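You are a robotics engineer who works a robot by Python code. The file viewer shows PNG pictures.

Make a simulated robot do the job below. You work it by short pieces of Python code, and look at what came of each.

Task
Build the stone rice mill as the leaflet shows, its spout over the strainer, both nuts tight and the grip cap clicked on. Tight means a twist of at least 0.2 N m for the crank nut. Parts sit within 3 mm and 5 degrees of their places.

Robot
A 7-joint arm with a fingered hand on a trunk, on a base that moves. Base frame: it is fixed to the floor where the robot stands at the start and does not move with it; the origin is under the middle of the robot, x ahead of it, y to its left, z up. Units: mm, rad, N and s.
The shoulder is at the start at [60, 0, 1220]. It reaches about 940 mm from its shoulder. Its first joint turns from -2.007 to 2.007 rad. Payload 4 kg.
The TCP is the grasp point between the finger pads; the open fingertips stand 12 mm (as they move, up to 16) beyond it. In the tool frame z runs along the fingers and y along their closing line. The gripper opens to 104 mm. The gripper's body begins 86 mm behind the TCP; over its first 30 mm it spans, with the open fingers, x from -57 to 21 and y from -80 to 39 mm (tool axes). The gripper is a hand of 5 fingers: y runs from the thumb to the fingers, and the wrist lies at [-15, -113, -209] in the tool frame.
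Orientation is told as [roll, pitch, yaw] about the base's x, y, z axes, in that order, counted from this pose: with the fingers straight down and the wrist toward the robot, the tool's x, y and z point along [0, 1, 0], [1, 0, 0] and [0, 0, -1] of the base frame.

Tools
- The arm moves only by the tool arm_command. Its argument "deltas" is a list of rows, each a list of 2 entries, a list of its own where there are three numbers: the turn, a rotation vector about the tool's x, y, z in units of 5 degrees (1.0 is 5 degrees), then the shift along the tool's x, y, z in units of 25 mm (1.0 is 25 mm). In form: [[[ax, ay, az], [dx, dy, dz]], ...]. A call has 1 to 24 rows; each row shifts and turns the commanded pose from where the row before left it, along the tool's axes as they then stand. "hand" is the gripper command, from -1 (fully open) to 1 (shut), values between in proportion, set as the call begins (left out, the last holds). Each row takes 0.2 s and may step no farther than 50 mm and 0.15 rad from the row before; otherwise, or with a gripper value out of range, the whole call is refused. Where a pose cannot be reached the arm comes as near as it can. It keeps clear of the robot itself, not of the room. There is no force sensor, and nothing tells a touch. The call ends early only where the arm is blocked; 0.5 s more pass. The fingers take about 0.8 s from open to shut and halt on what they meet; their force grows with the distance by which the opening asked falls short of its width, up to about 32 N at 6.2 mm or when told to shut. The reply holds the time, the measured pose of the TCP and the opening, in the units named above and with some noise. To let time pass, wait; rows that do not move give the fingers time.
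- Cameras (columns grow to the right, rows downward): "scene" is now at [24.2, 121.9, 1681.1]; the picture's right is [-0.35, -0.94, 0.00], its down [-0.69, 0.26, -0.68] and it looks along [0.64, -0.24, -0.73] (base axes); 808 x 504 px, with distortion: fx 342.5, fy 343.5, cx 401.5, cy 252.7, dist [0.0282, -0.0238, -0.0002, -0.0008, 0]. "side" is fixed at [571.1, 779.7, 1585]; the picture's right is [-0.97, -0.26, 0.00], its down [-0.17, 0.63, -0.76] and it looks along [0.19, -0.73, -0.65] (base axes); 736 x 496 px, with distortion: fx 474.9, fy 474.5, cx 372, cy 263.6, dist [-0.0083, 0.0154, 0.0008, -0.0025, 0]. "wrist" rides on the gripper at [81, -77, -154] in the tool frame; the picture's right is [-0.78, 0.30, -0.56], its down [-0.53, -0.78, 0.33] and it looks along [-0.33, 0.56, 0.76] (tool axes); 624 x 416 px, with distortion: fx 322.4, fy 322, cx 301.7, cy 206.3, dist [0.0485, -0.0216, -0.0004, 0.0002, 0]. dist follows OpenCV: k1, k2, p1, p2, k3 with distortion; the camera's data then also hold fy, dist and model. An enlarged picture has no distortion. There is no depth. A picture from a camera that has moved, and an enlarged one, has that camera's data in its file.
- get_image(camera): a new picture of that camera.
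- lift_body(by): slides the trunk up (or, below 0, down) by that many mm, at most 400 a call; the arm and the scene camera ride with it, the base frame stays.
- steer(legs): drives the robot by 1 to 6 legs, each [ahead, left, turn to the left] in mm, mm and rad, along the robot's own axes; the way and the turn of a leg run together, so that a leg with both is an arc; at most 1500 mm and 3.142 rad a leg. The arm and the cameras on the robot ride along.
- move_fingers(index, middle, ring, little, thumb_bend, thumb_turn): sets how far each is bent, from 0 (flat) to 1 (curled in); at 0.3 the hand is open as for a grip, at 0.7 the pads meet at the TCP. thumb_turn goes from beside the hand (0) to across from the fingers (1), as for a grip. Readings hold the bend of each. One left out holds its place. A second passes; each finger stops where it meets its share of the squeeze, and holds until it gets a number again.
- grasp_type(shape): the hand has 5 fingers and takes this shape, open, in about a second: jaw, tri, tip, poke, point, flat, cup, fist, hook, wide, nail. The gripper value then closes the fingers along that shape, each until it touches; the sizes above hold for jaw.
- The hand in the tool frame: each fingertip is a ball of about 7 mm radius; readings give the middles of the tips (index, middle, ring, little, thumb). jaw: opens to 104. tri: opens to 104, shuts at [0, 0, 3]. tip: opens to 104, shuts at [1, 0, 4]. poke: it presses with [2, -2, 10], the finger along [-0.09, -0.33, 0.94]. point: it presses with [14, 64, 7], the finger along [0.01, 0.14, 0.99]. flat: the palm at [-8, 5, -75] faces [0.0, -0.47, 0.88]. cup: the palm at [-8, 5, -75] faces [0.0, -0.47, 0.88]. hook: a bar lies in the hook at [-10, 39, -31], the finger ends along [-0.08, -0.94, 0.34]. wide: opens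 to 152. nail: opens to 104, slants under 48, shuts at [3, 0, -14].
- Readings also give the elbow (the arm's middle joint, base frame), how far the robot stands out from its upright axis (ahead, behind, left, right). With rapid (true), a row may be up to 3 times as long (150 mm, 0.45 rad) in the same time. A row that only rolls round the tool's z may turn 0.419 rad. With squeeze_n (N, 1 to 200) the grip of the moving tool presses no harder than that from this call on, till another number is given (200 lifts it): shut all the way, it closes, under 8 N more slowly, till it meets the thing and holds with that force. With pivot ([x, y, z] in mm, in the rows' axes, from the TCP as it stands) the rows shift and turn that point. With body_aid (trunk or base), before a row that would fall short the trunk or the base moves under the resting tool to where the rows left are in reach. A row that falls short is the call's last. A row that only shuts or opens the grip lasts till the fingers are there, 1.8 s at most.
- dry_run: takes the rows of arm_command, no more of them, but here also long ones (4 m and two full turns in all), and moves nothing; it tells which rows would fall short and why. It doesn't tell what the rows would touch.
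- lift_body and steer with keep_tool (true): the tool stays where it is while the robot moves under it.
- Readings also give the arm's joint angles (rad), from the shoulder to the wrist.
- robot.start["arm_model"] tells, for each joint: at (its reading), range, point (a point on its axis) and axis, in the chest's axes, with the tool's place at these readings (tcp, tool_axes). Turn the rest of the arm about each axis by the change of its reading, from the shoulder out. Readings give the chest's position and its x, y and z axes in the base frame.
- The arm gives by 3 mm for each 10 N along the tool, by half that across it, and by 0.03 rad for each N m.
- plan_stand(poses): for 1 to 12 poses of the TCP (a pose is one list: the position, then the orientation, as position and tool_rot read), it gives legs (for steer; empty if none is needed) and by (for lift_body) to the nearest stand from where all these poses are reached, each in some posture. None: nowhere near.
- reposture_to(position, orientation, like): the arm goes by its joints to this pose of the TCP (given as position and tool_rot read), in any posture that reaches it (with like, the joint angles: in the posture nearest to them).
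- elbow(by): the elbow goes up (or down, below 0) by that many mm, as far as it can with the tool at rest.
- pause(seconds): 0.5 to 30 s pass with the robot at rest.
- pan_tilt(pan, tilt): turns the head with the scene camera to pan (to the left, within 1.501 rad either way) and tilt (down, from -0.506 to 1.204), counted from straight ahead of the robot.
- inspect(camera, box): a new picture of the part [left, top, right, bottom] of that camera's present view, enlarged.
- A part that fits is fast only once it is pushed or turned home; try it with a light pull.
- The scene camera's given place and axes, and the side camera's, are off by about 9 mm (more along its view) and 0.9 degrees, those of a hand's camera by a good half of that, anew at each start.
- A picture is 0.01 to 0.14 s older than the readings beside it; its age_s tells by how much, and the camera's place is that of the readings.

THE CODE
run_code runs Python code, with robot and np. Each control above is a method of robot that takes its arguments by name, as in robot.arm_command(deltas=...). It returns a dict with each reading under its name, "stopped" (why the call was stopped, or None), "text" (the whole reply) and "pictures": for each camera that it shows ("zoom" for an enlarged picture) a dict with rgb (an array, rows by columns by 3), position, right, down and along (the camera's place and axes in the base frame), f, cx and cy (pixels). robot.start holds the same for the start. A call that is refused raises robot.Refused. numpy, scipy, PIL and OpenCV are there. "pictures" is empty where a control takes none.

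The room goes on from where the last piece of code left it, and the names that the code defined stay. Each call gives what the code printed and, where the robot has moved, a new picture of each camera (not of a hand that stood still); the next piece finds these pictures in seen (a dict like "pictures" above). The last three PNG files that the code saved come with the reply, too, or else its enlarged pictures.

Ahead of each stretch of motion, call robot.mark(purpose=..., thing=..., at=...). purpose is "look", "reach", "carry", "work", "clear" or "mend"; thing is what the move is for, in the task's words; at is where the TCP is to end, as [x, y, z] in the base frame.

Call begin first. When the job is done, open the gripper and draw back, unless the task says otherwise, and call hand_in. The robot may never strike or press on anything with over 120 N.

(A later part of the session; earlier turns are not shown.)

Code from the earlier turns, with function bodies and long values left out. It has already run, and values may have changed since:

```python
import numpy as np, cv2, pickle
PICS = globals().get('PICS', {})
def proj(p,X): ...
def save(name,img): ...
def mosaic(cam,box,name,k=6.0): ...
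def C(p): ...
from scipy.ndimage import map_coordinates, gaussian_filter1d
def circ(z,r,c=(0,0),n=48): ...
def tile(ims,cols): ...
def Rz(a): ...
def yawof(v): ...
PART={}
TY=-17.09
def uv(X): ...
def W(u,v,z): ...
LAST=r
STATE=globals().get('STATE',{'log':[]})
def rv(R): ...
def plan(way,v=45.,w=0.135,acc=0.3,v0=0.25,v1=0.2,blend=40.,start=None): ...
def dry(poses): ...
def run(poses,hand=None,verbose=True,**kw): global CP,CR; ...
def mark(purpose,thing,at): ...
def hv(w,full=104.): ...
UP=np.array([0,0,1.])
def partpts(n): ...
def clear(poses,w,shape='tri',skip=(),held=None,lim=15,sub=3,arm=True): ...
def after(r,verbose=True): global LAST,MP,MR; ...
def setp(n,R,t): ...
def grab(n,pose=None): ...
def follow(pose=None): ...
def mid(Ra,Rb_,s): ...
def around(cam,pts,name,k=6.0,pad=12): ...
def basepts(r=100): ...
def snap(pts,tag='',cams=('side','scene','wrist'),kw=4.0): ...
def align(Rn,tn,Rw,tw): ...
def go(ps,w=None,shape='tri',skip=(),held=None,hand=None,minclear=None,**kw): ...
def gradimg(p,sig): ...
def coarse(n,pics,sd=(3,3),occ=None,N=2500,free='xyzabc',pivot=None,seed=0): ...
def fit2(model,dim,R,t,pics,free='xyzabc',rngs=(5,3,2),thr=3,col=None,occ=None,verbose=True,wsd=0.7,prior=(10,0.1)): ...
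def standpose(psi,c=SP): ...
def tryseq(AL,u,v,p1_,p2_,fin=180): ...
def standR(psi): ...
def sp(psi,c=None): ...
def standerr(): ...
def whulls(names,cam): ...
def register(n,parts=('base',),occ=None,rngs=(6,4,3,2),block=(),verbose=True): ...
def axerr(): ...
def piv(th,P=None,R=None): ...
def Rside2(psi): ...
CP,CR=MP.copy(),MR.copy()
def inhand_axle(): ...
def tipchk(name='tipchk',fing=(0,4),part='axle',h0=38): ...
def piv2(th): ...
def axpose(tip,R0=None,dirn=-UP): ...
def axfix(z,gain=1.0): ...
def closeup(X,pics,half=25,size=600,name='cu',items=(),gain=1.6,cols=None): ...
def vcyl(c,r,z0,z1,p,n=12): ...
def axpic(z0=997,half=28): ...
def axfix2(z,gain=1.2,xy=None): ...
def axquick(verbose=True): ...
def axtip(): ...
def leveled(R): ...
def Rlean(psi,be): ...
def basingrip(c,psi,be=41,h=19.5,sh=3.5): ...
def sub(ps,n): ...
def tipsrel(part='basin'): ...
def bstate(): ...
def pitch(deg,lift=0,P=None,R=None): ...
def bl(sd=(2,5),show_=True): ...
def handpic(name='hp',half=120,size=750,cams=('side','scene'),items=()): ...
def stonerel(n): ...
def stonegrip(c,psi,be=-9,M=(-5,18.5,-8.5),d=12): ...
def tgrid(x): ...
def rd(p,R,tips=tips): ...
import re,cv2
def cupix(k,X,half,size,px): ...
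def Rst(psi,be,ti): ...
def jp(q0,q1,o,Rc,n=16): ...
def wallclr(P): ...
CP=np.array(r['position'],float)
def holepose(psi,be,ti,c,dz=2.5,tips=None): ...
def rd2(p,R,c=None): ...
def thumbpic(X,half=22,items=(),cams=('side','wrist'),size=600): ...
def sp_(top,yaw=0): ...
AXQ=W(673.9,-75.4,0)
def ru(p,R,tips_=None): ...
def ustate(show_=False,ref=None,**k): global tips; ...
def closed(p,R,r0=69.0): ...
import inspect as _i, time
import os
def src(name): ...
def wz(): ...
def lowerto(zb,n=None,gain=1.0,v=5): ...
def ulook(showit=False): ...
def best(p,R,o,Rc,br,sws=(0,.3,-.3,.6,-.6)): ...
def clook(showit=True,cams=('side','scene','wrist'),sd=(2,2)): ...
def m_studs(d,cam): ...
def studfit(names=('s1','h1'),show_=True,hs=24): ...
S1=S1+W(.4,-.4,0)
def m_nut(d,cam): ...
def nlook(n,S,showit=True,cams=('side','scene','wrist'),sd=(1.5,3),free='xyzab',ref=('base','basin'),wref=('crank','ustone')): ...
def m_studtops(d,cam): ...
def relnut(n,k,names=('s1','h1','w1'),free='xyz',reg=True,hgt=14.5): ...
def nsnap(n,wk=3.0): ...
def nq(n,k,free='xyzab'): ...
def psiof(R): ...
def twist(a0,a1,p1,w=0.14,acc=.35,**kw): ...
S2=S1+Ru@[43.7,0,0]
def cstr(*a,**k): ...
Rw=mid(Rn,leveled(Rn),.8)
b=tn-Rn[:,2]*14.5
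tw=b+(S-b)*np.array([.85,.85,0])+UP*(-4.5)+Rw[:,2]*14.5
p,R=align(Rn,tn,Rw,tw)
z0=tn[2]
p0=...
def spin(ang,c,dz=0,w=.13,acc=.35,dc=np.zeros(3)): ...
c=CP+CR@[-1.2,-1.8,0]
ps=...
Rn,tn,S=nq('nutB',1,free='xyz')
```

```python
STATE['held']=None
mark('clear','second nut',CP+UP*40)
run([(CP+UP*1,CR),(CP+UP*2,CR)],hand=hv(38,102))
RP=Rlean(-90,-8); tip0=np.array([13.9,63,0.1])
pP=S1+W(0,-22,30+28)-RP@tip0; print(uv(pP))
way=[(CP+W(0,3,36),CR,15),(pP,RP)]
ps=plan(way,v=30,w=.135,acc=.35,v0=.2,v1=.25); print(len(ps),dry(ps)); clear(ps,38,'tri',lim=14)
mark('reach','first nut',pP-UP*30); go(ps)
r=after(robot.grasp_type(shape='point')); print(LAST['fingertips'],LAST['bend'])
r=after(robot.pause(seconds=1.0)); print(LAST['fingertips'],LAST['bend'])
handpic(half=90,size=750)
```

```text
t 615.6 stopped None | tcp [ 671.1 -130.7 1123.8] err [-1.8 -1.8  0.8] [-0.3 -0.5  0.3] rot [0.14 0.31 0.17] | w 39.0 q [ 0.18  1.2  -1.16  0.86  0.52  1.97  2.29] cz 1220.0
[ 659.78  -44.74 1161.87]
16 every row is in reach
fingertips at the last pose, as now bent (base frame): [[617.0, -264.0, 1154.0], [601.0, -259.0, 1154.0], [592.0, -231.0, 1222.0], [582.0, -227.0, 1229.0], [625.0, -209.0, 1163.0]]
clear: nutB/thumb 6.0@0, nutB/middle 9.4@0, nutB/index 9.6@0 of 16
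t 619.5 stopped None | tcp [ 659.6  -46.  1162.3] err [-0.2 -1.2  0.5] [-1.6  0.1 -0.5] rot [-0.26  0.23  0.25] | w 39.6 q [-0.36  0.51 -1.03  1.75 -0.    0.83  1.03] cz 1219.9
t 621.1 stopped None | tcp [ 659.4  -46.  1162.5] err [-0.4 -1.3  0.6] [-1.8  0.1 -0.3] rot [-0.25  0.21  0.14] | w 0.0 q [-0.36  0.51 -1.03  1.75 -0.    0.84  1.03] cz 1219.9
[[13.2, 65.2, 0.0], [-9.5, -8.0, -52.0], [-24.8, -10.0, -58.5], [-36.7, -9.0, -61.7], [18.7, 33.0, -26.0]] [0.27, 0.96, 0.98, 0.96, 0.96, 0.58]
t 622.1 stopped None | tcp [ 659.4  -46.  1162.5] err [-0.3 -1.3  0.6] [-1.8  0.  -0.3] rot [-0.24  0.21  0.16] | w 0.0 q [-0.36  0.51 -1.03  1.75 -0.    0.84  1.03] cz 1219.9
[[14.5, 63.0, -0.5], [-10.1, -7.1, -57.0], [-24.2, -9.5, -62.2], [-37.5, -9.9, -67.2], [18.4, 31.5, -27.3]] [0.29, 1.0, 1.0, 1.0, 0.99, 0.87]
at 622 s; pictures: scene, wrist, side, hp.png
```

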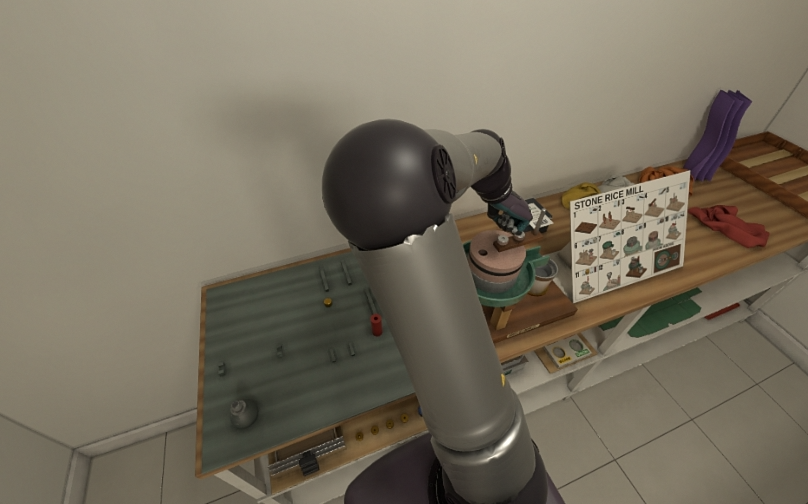

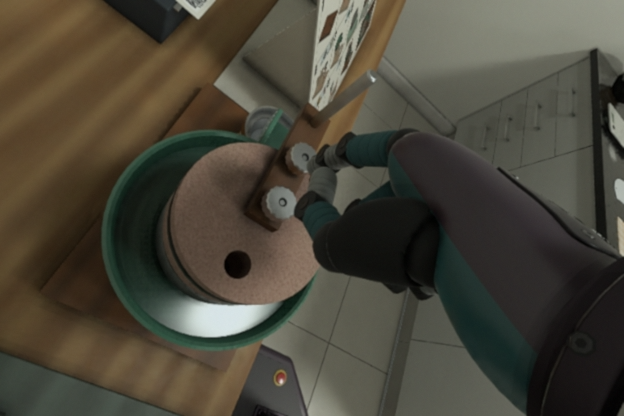

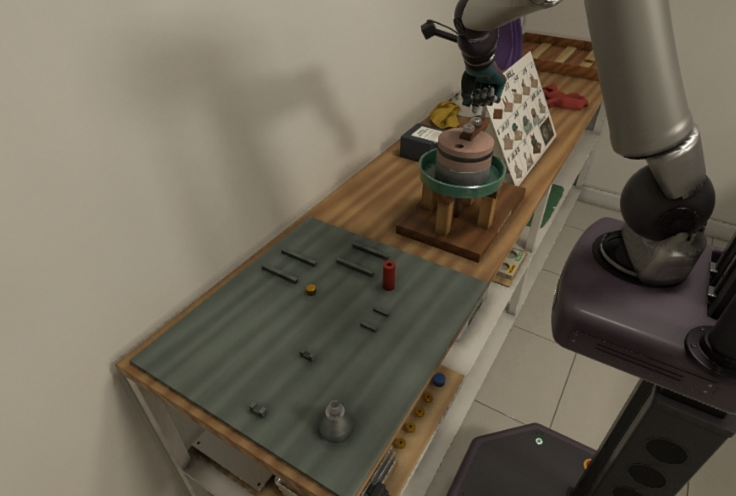

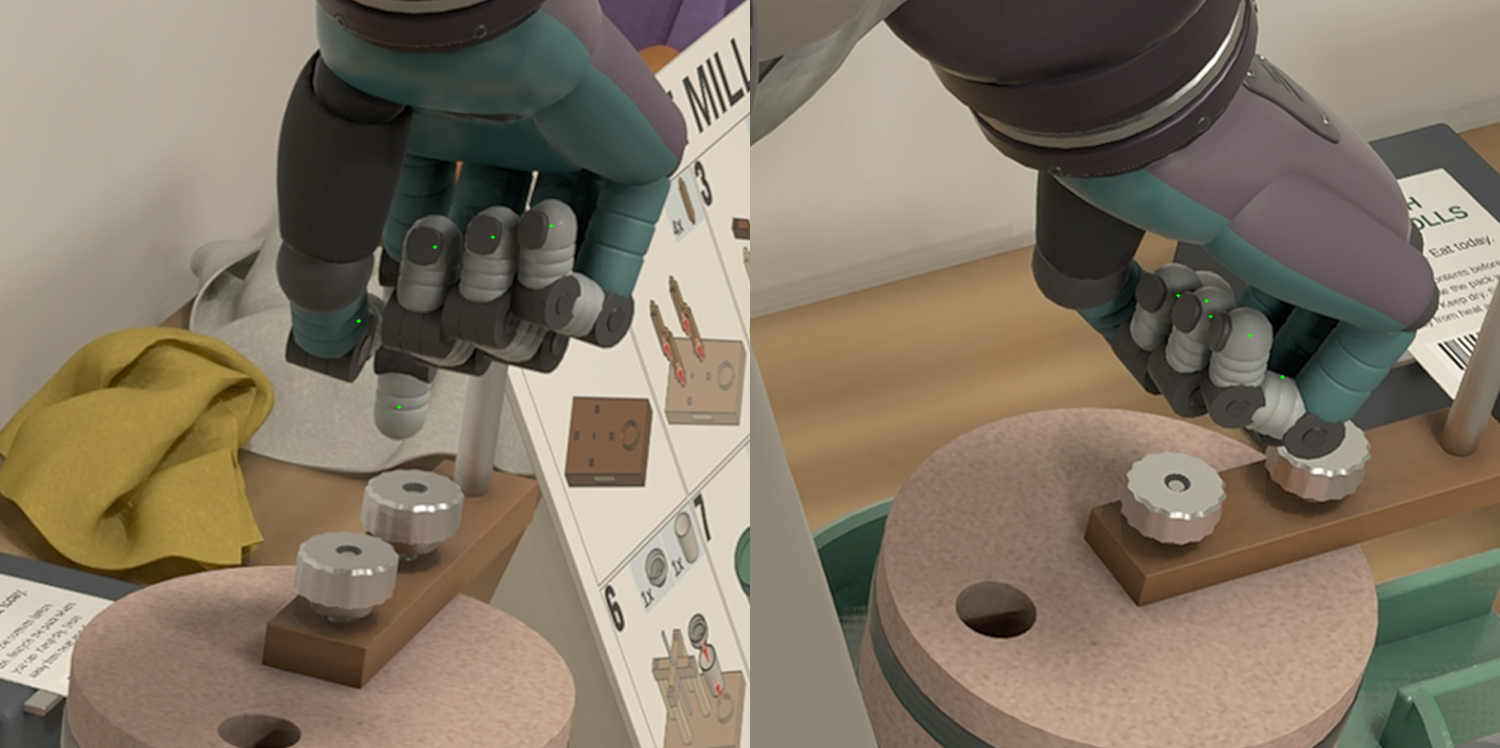

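```python
tip0=np.array([14.3,63.5,-0.3]); offs=W(1.0,.6,-.3)
def tippose(S,az,r,z): return (S+Rz(TY+az)@[r,0,0]+UP*z+offs-RP@tip0,RP)
def nuth(n,S,z0,showit=True):
    setp(n,np.eye(3),S+UP*z0); oc=None
    import io,contextlib; b=io.StringIO()
    with contextlib.redirect_stdout(b):
        snap(np.vstack([basepts(100),partpts('crank'),partpts('ustone')]),'1',('side','scene'))
        for a in('s1','h1'): register(a,('base','basin'),block=['ustone'],verbose=False)
        around('wrist',np.vstack([partpts('nutA'),partpts('nutB')]),'w1',6.0,pad=15)
    if showit: save('cu',closeup(S+UP*22,['s1','h1','w1'],30,620,None,[n]))
ps=[tippose(S1,az,r,z) for az,r,z in [(-100,22.5,55),(-120,23.5,47),(-140,24.5,37),(-160,24.5,29),(-180,23,26),(-200,20,25.7)]]
azs=np.arange(-220,-200-361,-20); ps+=[tippose(S1,az,17,25.7+(az+200)/360*1.4) for az in azs]
print(len(ps),dry(ps)[:60]); mark('work','first nut',ps[-1][0]); go(ps); print(LAST['fingertips'])
nuth('nutA',S1,30.0)
```

```text
24 every row is in reach
fingertips at the last pose, as now be
t 627.5 stopped None | tcp [ 642.6  -16.7 1128.3] err [-1.8 -0.9  0.7] [-0.8 -0.3  0.5] rot [-0.2   0.22 -0.14] | w 96.1 q [-0.45  0.52 -1.05  1.87 -0.01  0.75  1.11] cz 1219.9
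[[13.3, 60.1, 0.6], [-10.1, -7.1, -57.0], [-24.2, -9.5, -62.2], [-37.5, -9.9, -67.2], [18.4, 31.5, -27.3]]
at 627 s; pictures: scene, wrist, side, cu.png
```

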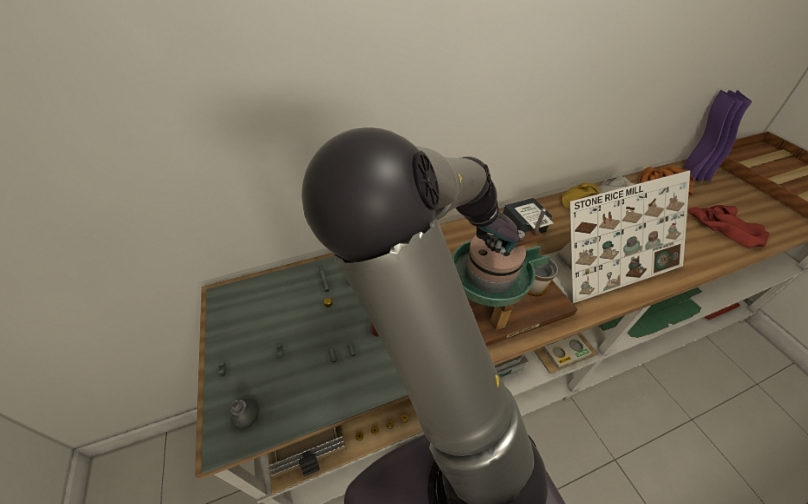

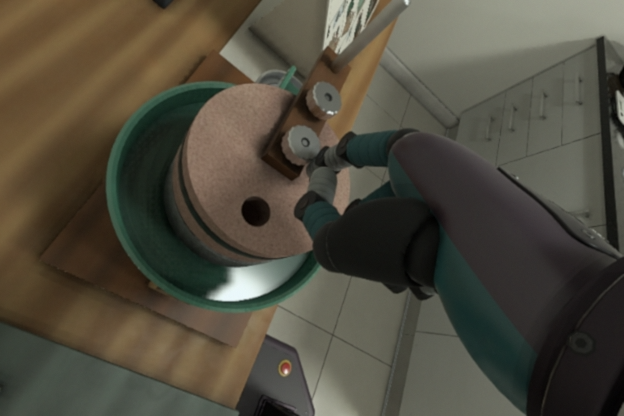

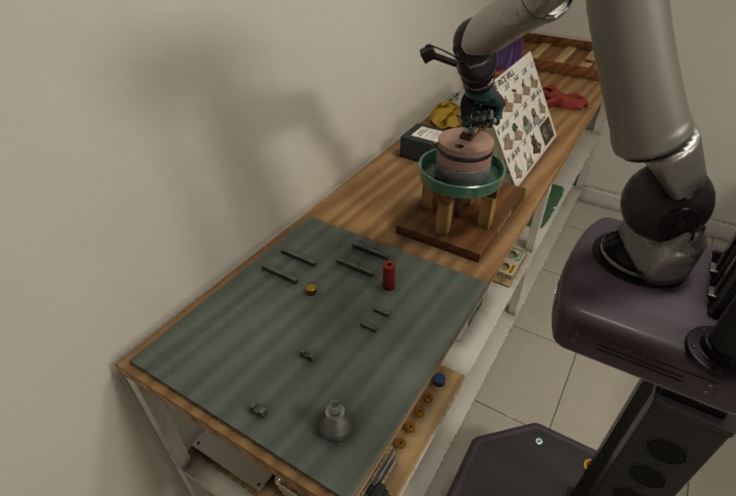

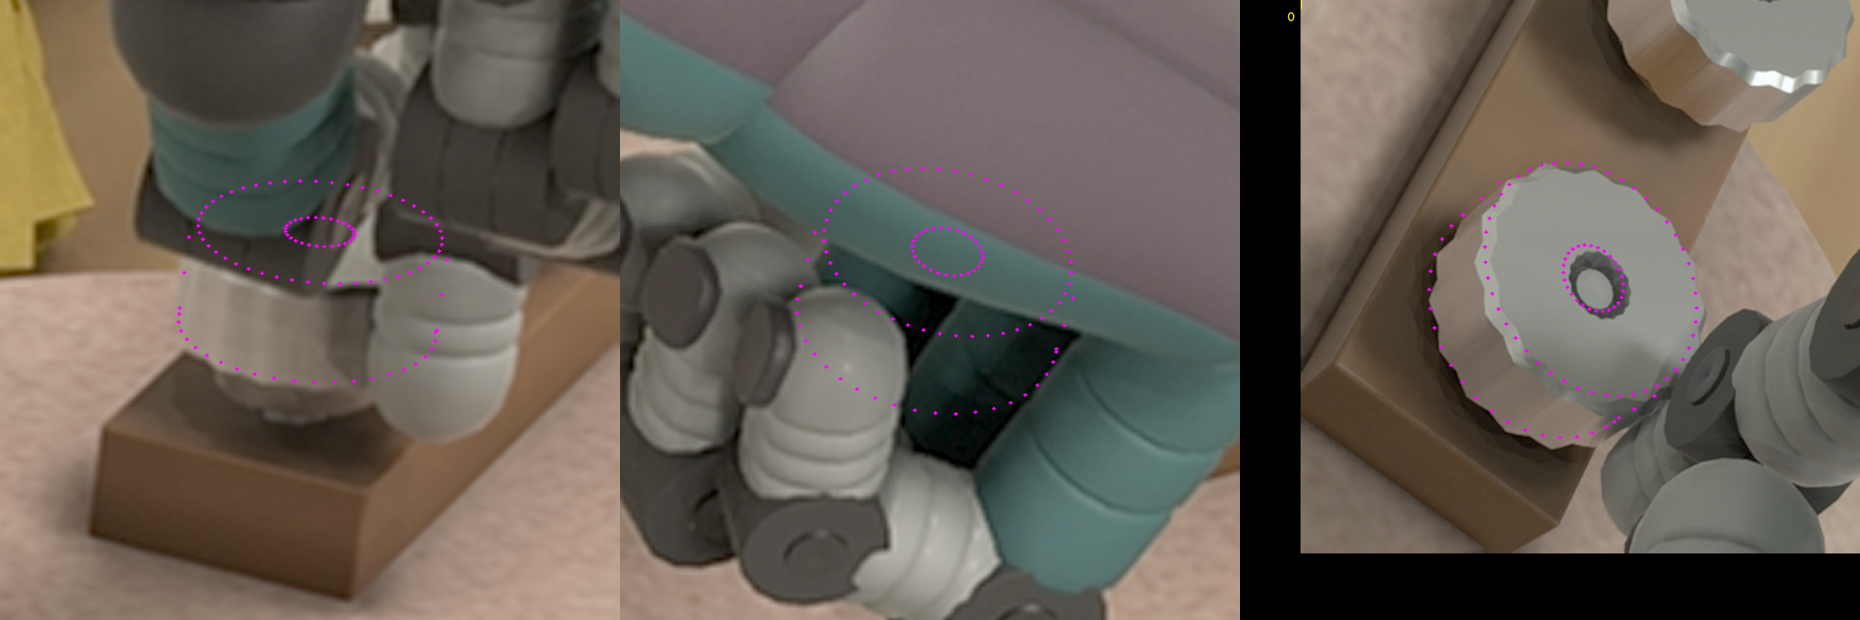

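```python
from PIL import Image
old=np.array(Image.open('nutA0.png').convert('RGB'))[:,:700]
new=closeup(S1+UP*22,['s1'],26,700,None,[])
h=min(old.shape[0],new.shape[0]); w=min(old.shape[1],new.shape[1])
g0,g1=[cv2.cvtColor(a[:h,:w],cv2.COLOR_RGB2GRAY) for a in (old,new)]
save('cmp',tile([old[:h,:w],new[:h,:w],np.dstack([g0,g1,g1])],3))
T=np.array(LAST['fingertips'])[0]@MR.T+MP; d=uv(T-S1); print(d.round(1),np.hypot(d[0],d[1]))
```

```text
[-17.9   9.   24.5] 20.05256873881845
at 627 s; pictures: none, as the robot has not moved
```

```python
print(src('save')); print(os.getcwd(), os.path.getmtime('cmp.png'), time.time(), old.shape,new.shape)
Image.fromarray(tile([old[:h,:w],new[:h,:w],np.dstack([g0,g1,g1])],3)).resize((1800,600)).save('cmp2.png')
```

```text
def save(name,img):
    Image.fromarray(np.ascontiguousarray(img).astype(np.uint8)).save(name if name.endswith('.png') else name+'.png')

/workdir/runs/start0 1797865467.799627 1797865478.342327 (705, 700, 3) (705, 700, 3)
at 627 s; pictures: cmp2.png
```

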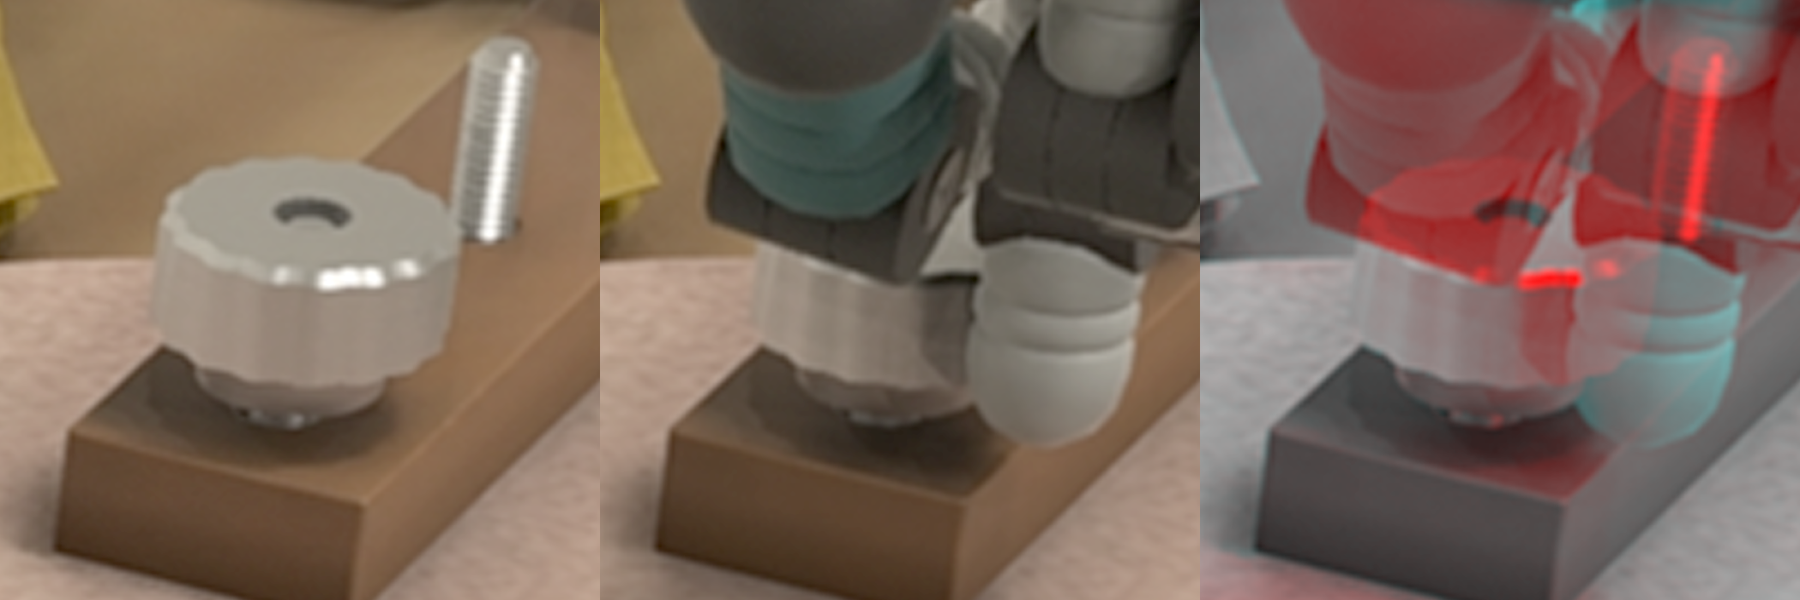

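```python
def tipinfo(S):
    t=np.array(LAST['fingertips'])[0]; T=t@MR.T+MP; d=uv(T-S); df=uv(MR@(t-tip0)); az=np.arctan2(d[1],d[0]); er=np.array([np.cos(az),np.sin(az),0]); et=np.array([np.sin(az),-np.cos(az),0]); e=uv(MP-CP)
    print('  az %.0f r %.1f z %.1f | finger defl rad %.1f tan %.1f | arm err rad %.1f tan %.1f'%(np.degrees(az),np.hypot(d[0],d[1]),d[2],df@er,df@et,e@er,e@et))
az=-200
for q in range(2):
    ps=[tippose(S1,az-20*(i+1),13.5 if (q or i>0) else 15,24.8) for i in range(10 if q==0 else 8)]; az-=20*len(ps)
    go(ps); tipinfo(S1)
nuth('nutA',S1,30.0)
new2=closeup(S1+UP*22,['s1'],26,700,None,[]); g0,g1=[cv2.cvtColor(a[:h,:w],cv2.COLOR_RGB2GRAY) for a in (old,new2)]
Image.fromarray(tile([new2[:h,:w],np.dstack([g0,g1,g1])],2)).save('cmp3.png')
```

```text
t 630.2 stopped None | tcp [ 672.8  -31.1 1127.5] err [ 2.1 -0.8 -0.6] [ 0.9  0.4 -0.4] rot [-0.33  0.06  0.58] | w 0.0 q [-0.36  0.58 -0.99  1.77  0.03  0.77  1.07] cz 1220.3
  az -38 r 18.3 z 24.4 | finger defl rad 1.8 tan 1.8 | arm err rad 2.1 tan -0.6
t 632.5 stopped None | tcp [ 644.5  -17.5 1127. ] err [-3.2 -0.5 -1. ] [-3.8 -0.2 -0.3] rot [-0.15  0.24 -0.22] | w 96.0 q [-0.45  0.52 -1.04  1.87 -0.01  0.75  1.11] cz 1219.1
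  az 154 r 18.8 z 22.5 | finger defl rad 3.2 tan 2.6 | arm err rad 2.7 tan -1.9
at 632 s; pictures: scene, wrist, side, cu.png, cmp3.png
```

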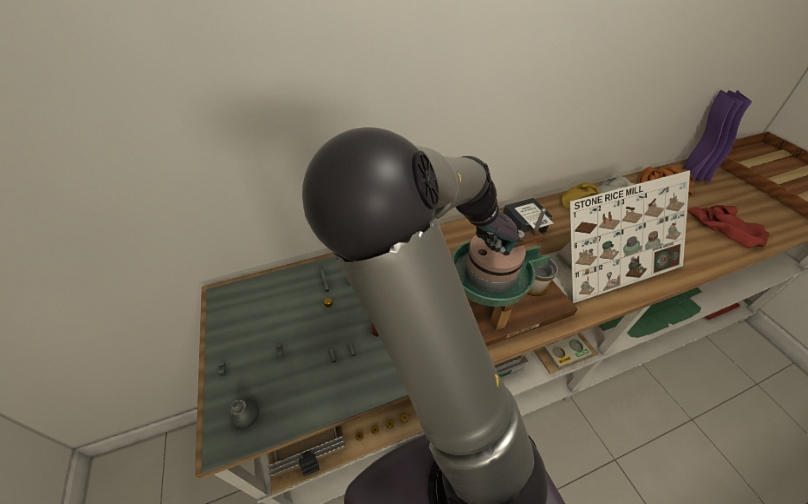

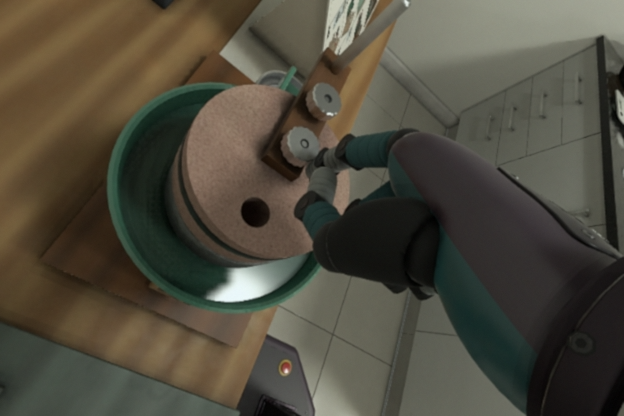

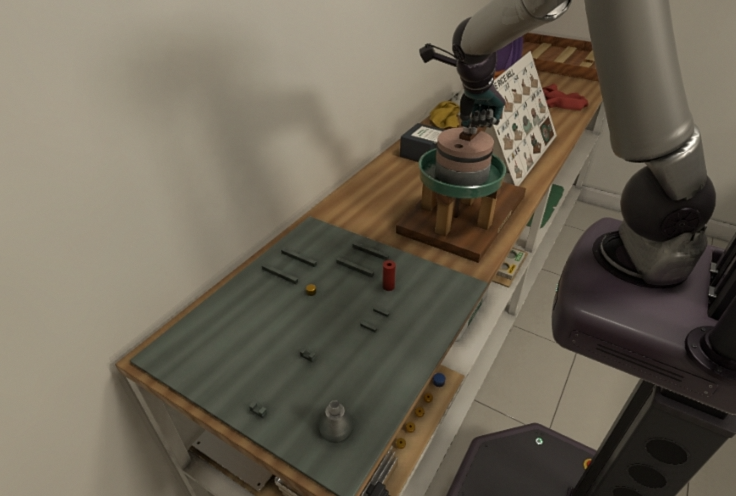

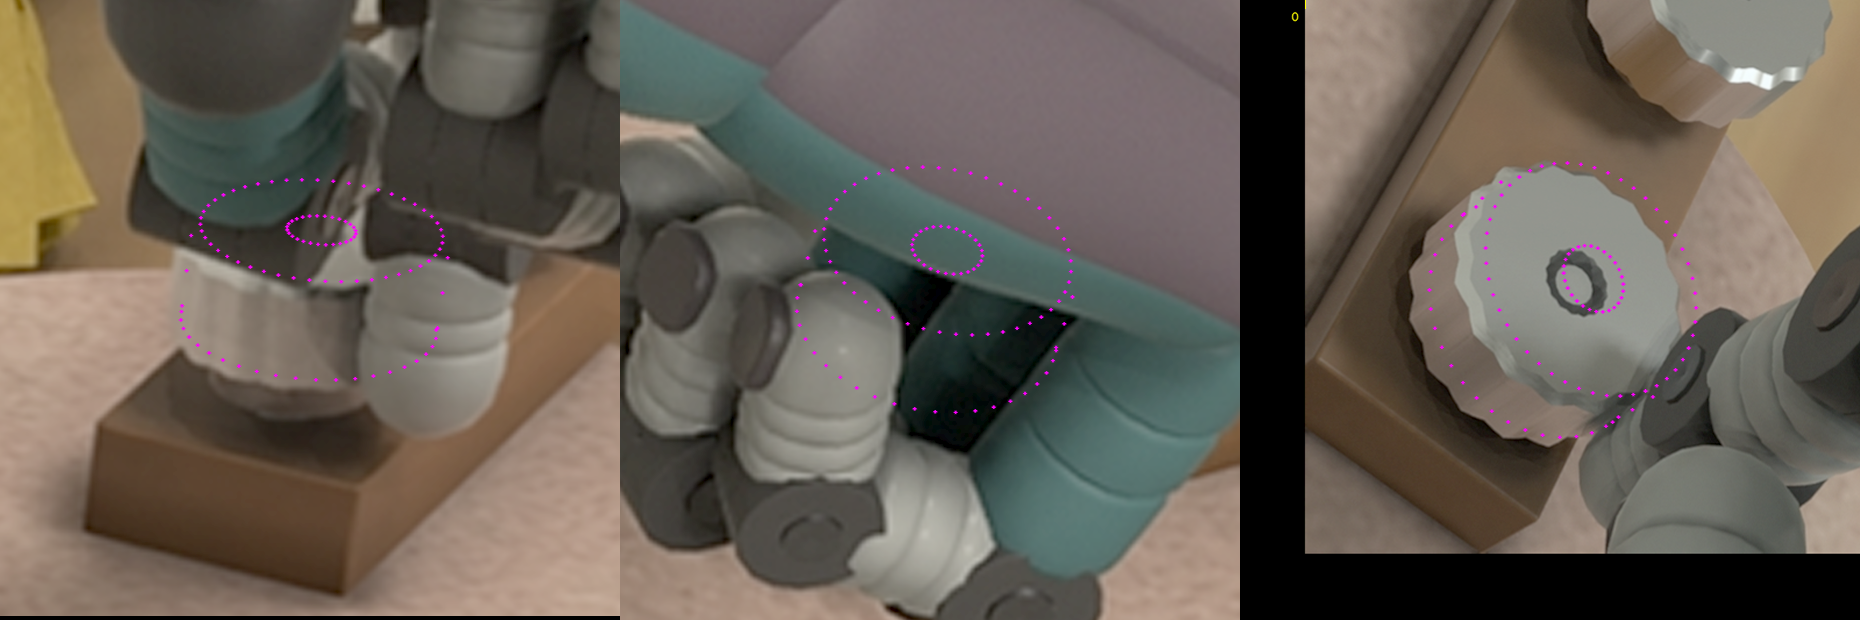

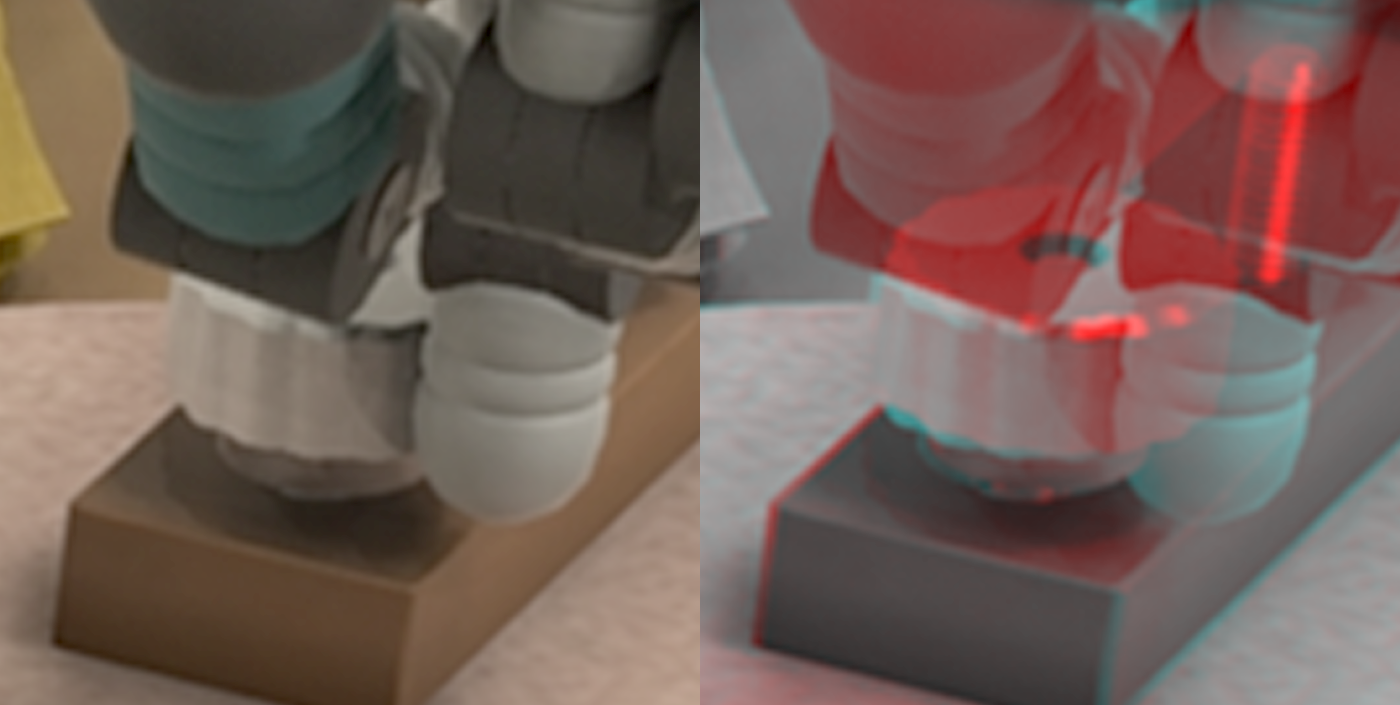

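```python
def tipell(S,az,ru_,rv_,z):
    a=np.radians(az); return (S+W(ru_*np.cos(a),rv_*np.sin(a),z)+offs-RP@tip0,RP)
def studdepth(n,S,k=6.0,show_=True):
    """height of the stud tip over the nut's top, from the hand camera alone"""
    tn=PART[n][3]; around('wrist',partpts(n),'wn',k,pad=14); PICS['wn'].pop('extra',None)
    import io,contextlib
    with contextlib.redirect_stdout(io.StringIO()):
        coarse(n,['wn'],(1.5,0.01),None,free='xy'); _,R,t=fit2(*PART[n],['wn'],'xy',rngs=(3,2,2),wsd=.01)
    m2=lambda d,cam:[(circ(0,d['r'],n=32),None)]
    p=C('wn'); G=gradimg(p,1.0); best_=[]
    for dz in np.arange(-2.5,5.5,0.05):
        P=circ(dz,1.95,n=40); Q=P[:,:3]+t; q=proj(p,Q); e=proj(p,Q+0.3*P[:,3:])-q; e/=np.linalg.norm(e,axis=1,keepdims=True); nn=np.c_[-e[:,1],e[:,0]]
        xx,yy,xy=[map_coordinates(g,[q[:,1],q[:,0]],order=1) for g in G]; best_.append(((xx*nn[:,0]**2+yy*nn[:,1]**2+2*xy*nn[:,0]*nn[:,1]).mean(),dz))
    s,dz=max(best_); setp(n,np.eye(3),t); print('  stud tip over nut top %.2f (score %.2f)'%(dz,s))
    if show_: save('sd%d'%int(time.time()%100000),closeup(t,['wn'],16,560,None,[n,circ(dz,1.95,n=20)[:,:3]+t]))
    return dz
setp('nutA',np.eye(3),S1+UP*29.4); d0=studdepth('nutA',S1)
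ps=[tipell(S1,az-20*(i+1),14.5,9.5,24.6-0.04*i) for i in range(18)]; az-=360
go(ps); tipinfo(S1)
setp('nutA',np.eye(3),S1+UP*28.6); d1=studdepth('nutA',S1)
```

```text
stud tip over nut top -0.50 (score 0.98)
t 637.4 stopped None | tcp [ 645.2  -19.4 1127.9] err [-1.6 -1.1  0.7] [-2.4  0.8 -0.2] rot [-0.25  0.21  0.16] | w 96.0 q [-0.44  0.52 -1.04  1.87 -0.01  0.74  1.1 ] cz 1219.6
  az 162 r 15.0 z 24.9 | finger defl rad 0.8 tan 1.7 | arm err rad 1.1 tan -1.5
  stud tip over nut top -0.70 (score 0.98)
at 637 s; pictures: scene, wrist, side, sd65580.png, sd65606.png
```

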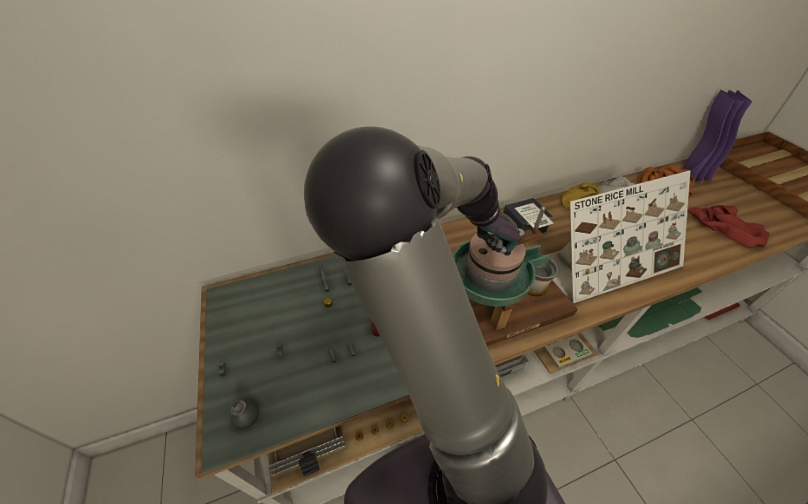

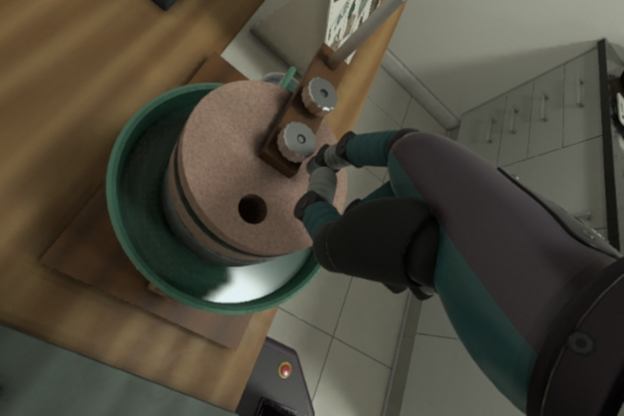

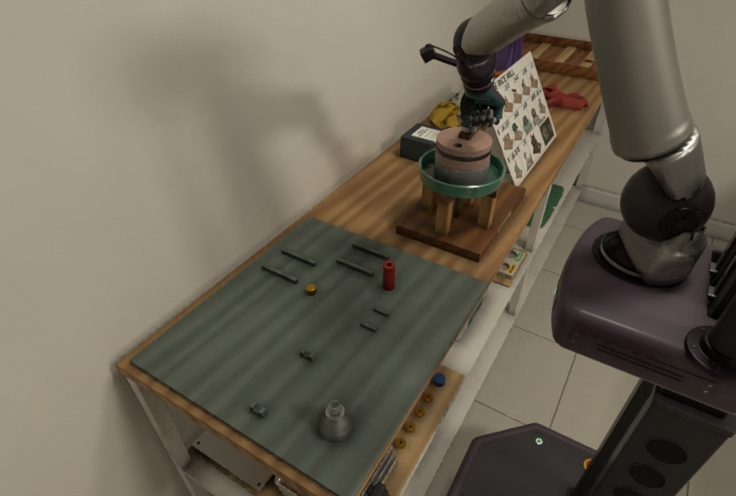

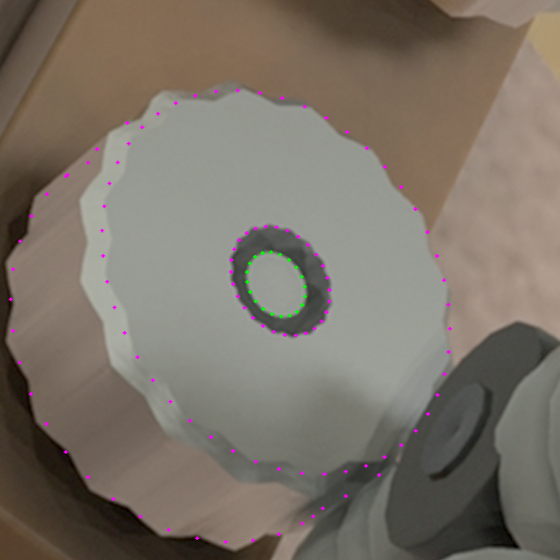

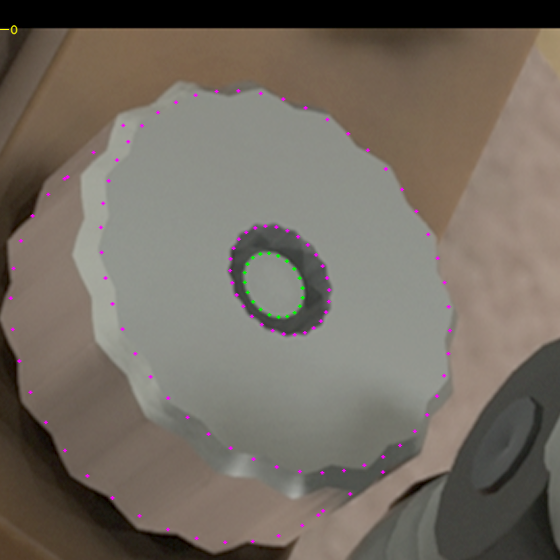

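```python
pts=np.vstack([basepts(100),partpts('ustone'),partpts('crank'),partpts('basin'),partpts('strainer')])
snap(pts,'1',('side','scene')); 
for a in('s1','h1'): register(a,('base',),block=['ustone','basin'],verbose=True)
save('mill1',closeup(AXQ+UP*1075,['s1','h1'],125,900,None,['ustone','lstone','basin','crank'],gain=1.3))
mosaic('wrist',[90,0,420,330],'w1',k=3.0)
save('mill2',closeup(AXQ+UP*1085,['w1'],110,900,None,['ustone','lstone','basin'],gain=1.3))
```

```text
reg s1 shift [ 0.1 -0.1  0.1] [ 0.01  0.01 -0.01] n 116 med 0.17
reg h1 shift [-0.2  0.   0.1] [-0.   -0.03  0.  ] n 73 med 0.12
at 637 s; pictures: mill1.png, mill2.png
```

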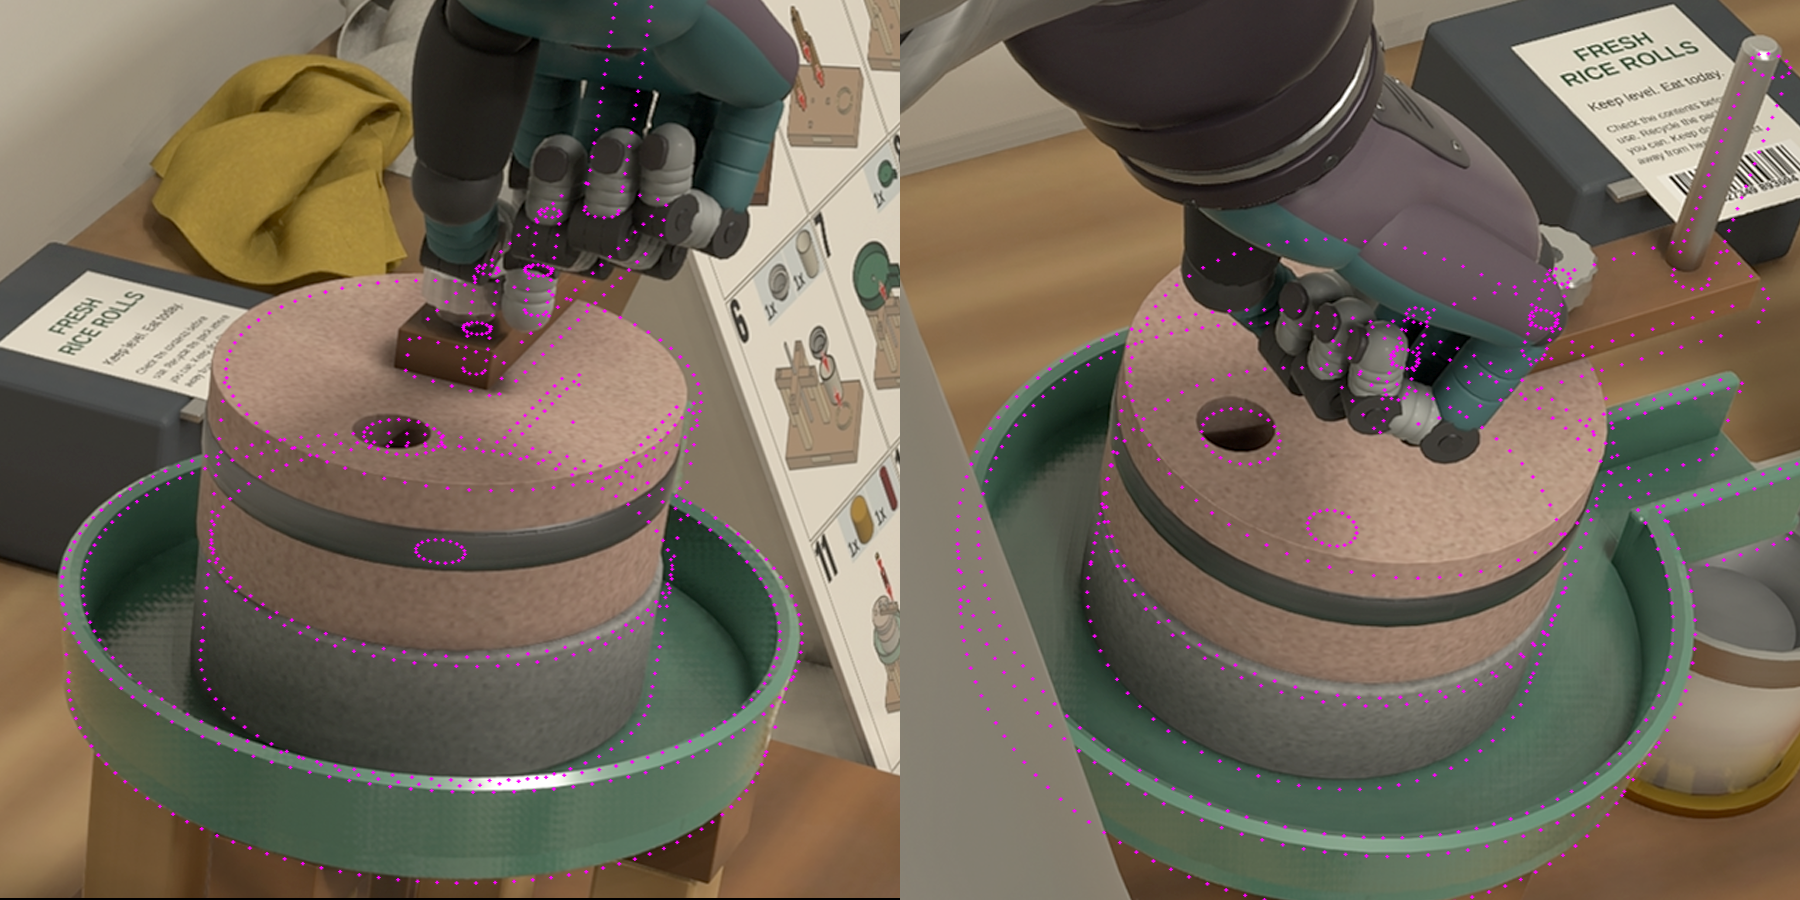

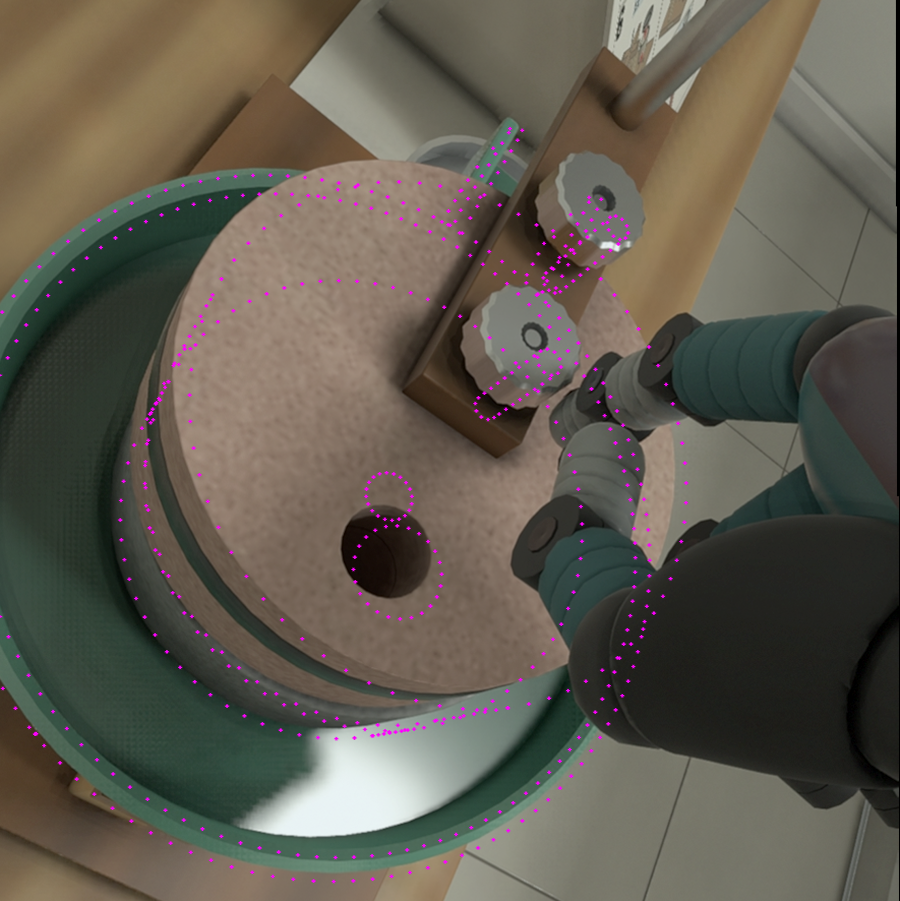

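```python
NOM=PART['base'][3].copy(); NOM[2]=0; print('base',uv(PART['base'][3]).round(2),yawof(PART['base'][2])[0]-TY)
def fitpart(n,names=('s1','h1'),free='xy',sd=2.5,block=(),occ=None):
    import io,contextlib
    with contextlib.redirect_stdout(io.StringIO()):
        if sd: coarse(n,list(names),(sd,1.0),occ,free=free)
    m,d,R,t=PART[n]; b=io.StringIO()
    with contextlib.redirect_stdout(b): d,R,t=fit2(m,d,R,t,list(names),free,rngs=(4,3,2),occ=occ,wsd=.3)
    setp(n,R,t); print(n,uv(t-NOM).round(1),'yaw %.1f'%((yawof(R)[0]-TY+180)%360-180),'lean',np.degrees(uv(R[:,2])[:2]).round(1),b.getvalue().strip().split(']',1)[1])
register('w1',('base',),block=['basin','ustone'])
fitpart('basin',free='xyc'); fitpart('lstone'); fitpart('ustone',free='xyc',sd=3.5)
save('mill1',closeup(AXQ+UP*1075,['s1','h1'],125,900,None,['ustone','lstone','basin'],gain=1.3))
save('mill3',closeup(AXQ+UP*950,['s1','h1'],125,900,None,['beamN','beamF','axle','leg_near','leg_mid','leg_left','leg_far'],gain=1.6))
```

```text
base [673.82 -75.44 878.5 ] -0.04094325497392859
reg w1 shift [ 0.3  0.5 -0.2] [-0.06  0.03  0.01] n 37 med 0.56
basin [  2.3  -1.6 996.5] yaw -89.9 lean [-0.  0.]  [(295, 0.3), (245, 0.18)] cam shifts [[0.8, -1.6, -1.2], [1.0, -1.2, -1.7]]
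lstone [   2.7   -1.1 1043.9] yaw 17.1 lean [-0.1  0.3]  [(94, 0.34), (123, 0.42)] cam shifts [[2.1, -5.4, -3.2], [0.2, -0.4, -0.4]]
ustone [   4.9   -2.6 1095. ] yaw -89.1 lean [0. 0.]  [(190, 0.38), (154, 0.27)] cam shifts [[1.7, -4.2, -2.3], [1.5, -1.7, -2.2]]
at 637 s; pictures: mill1.png, mill3.png
```

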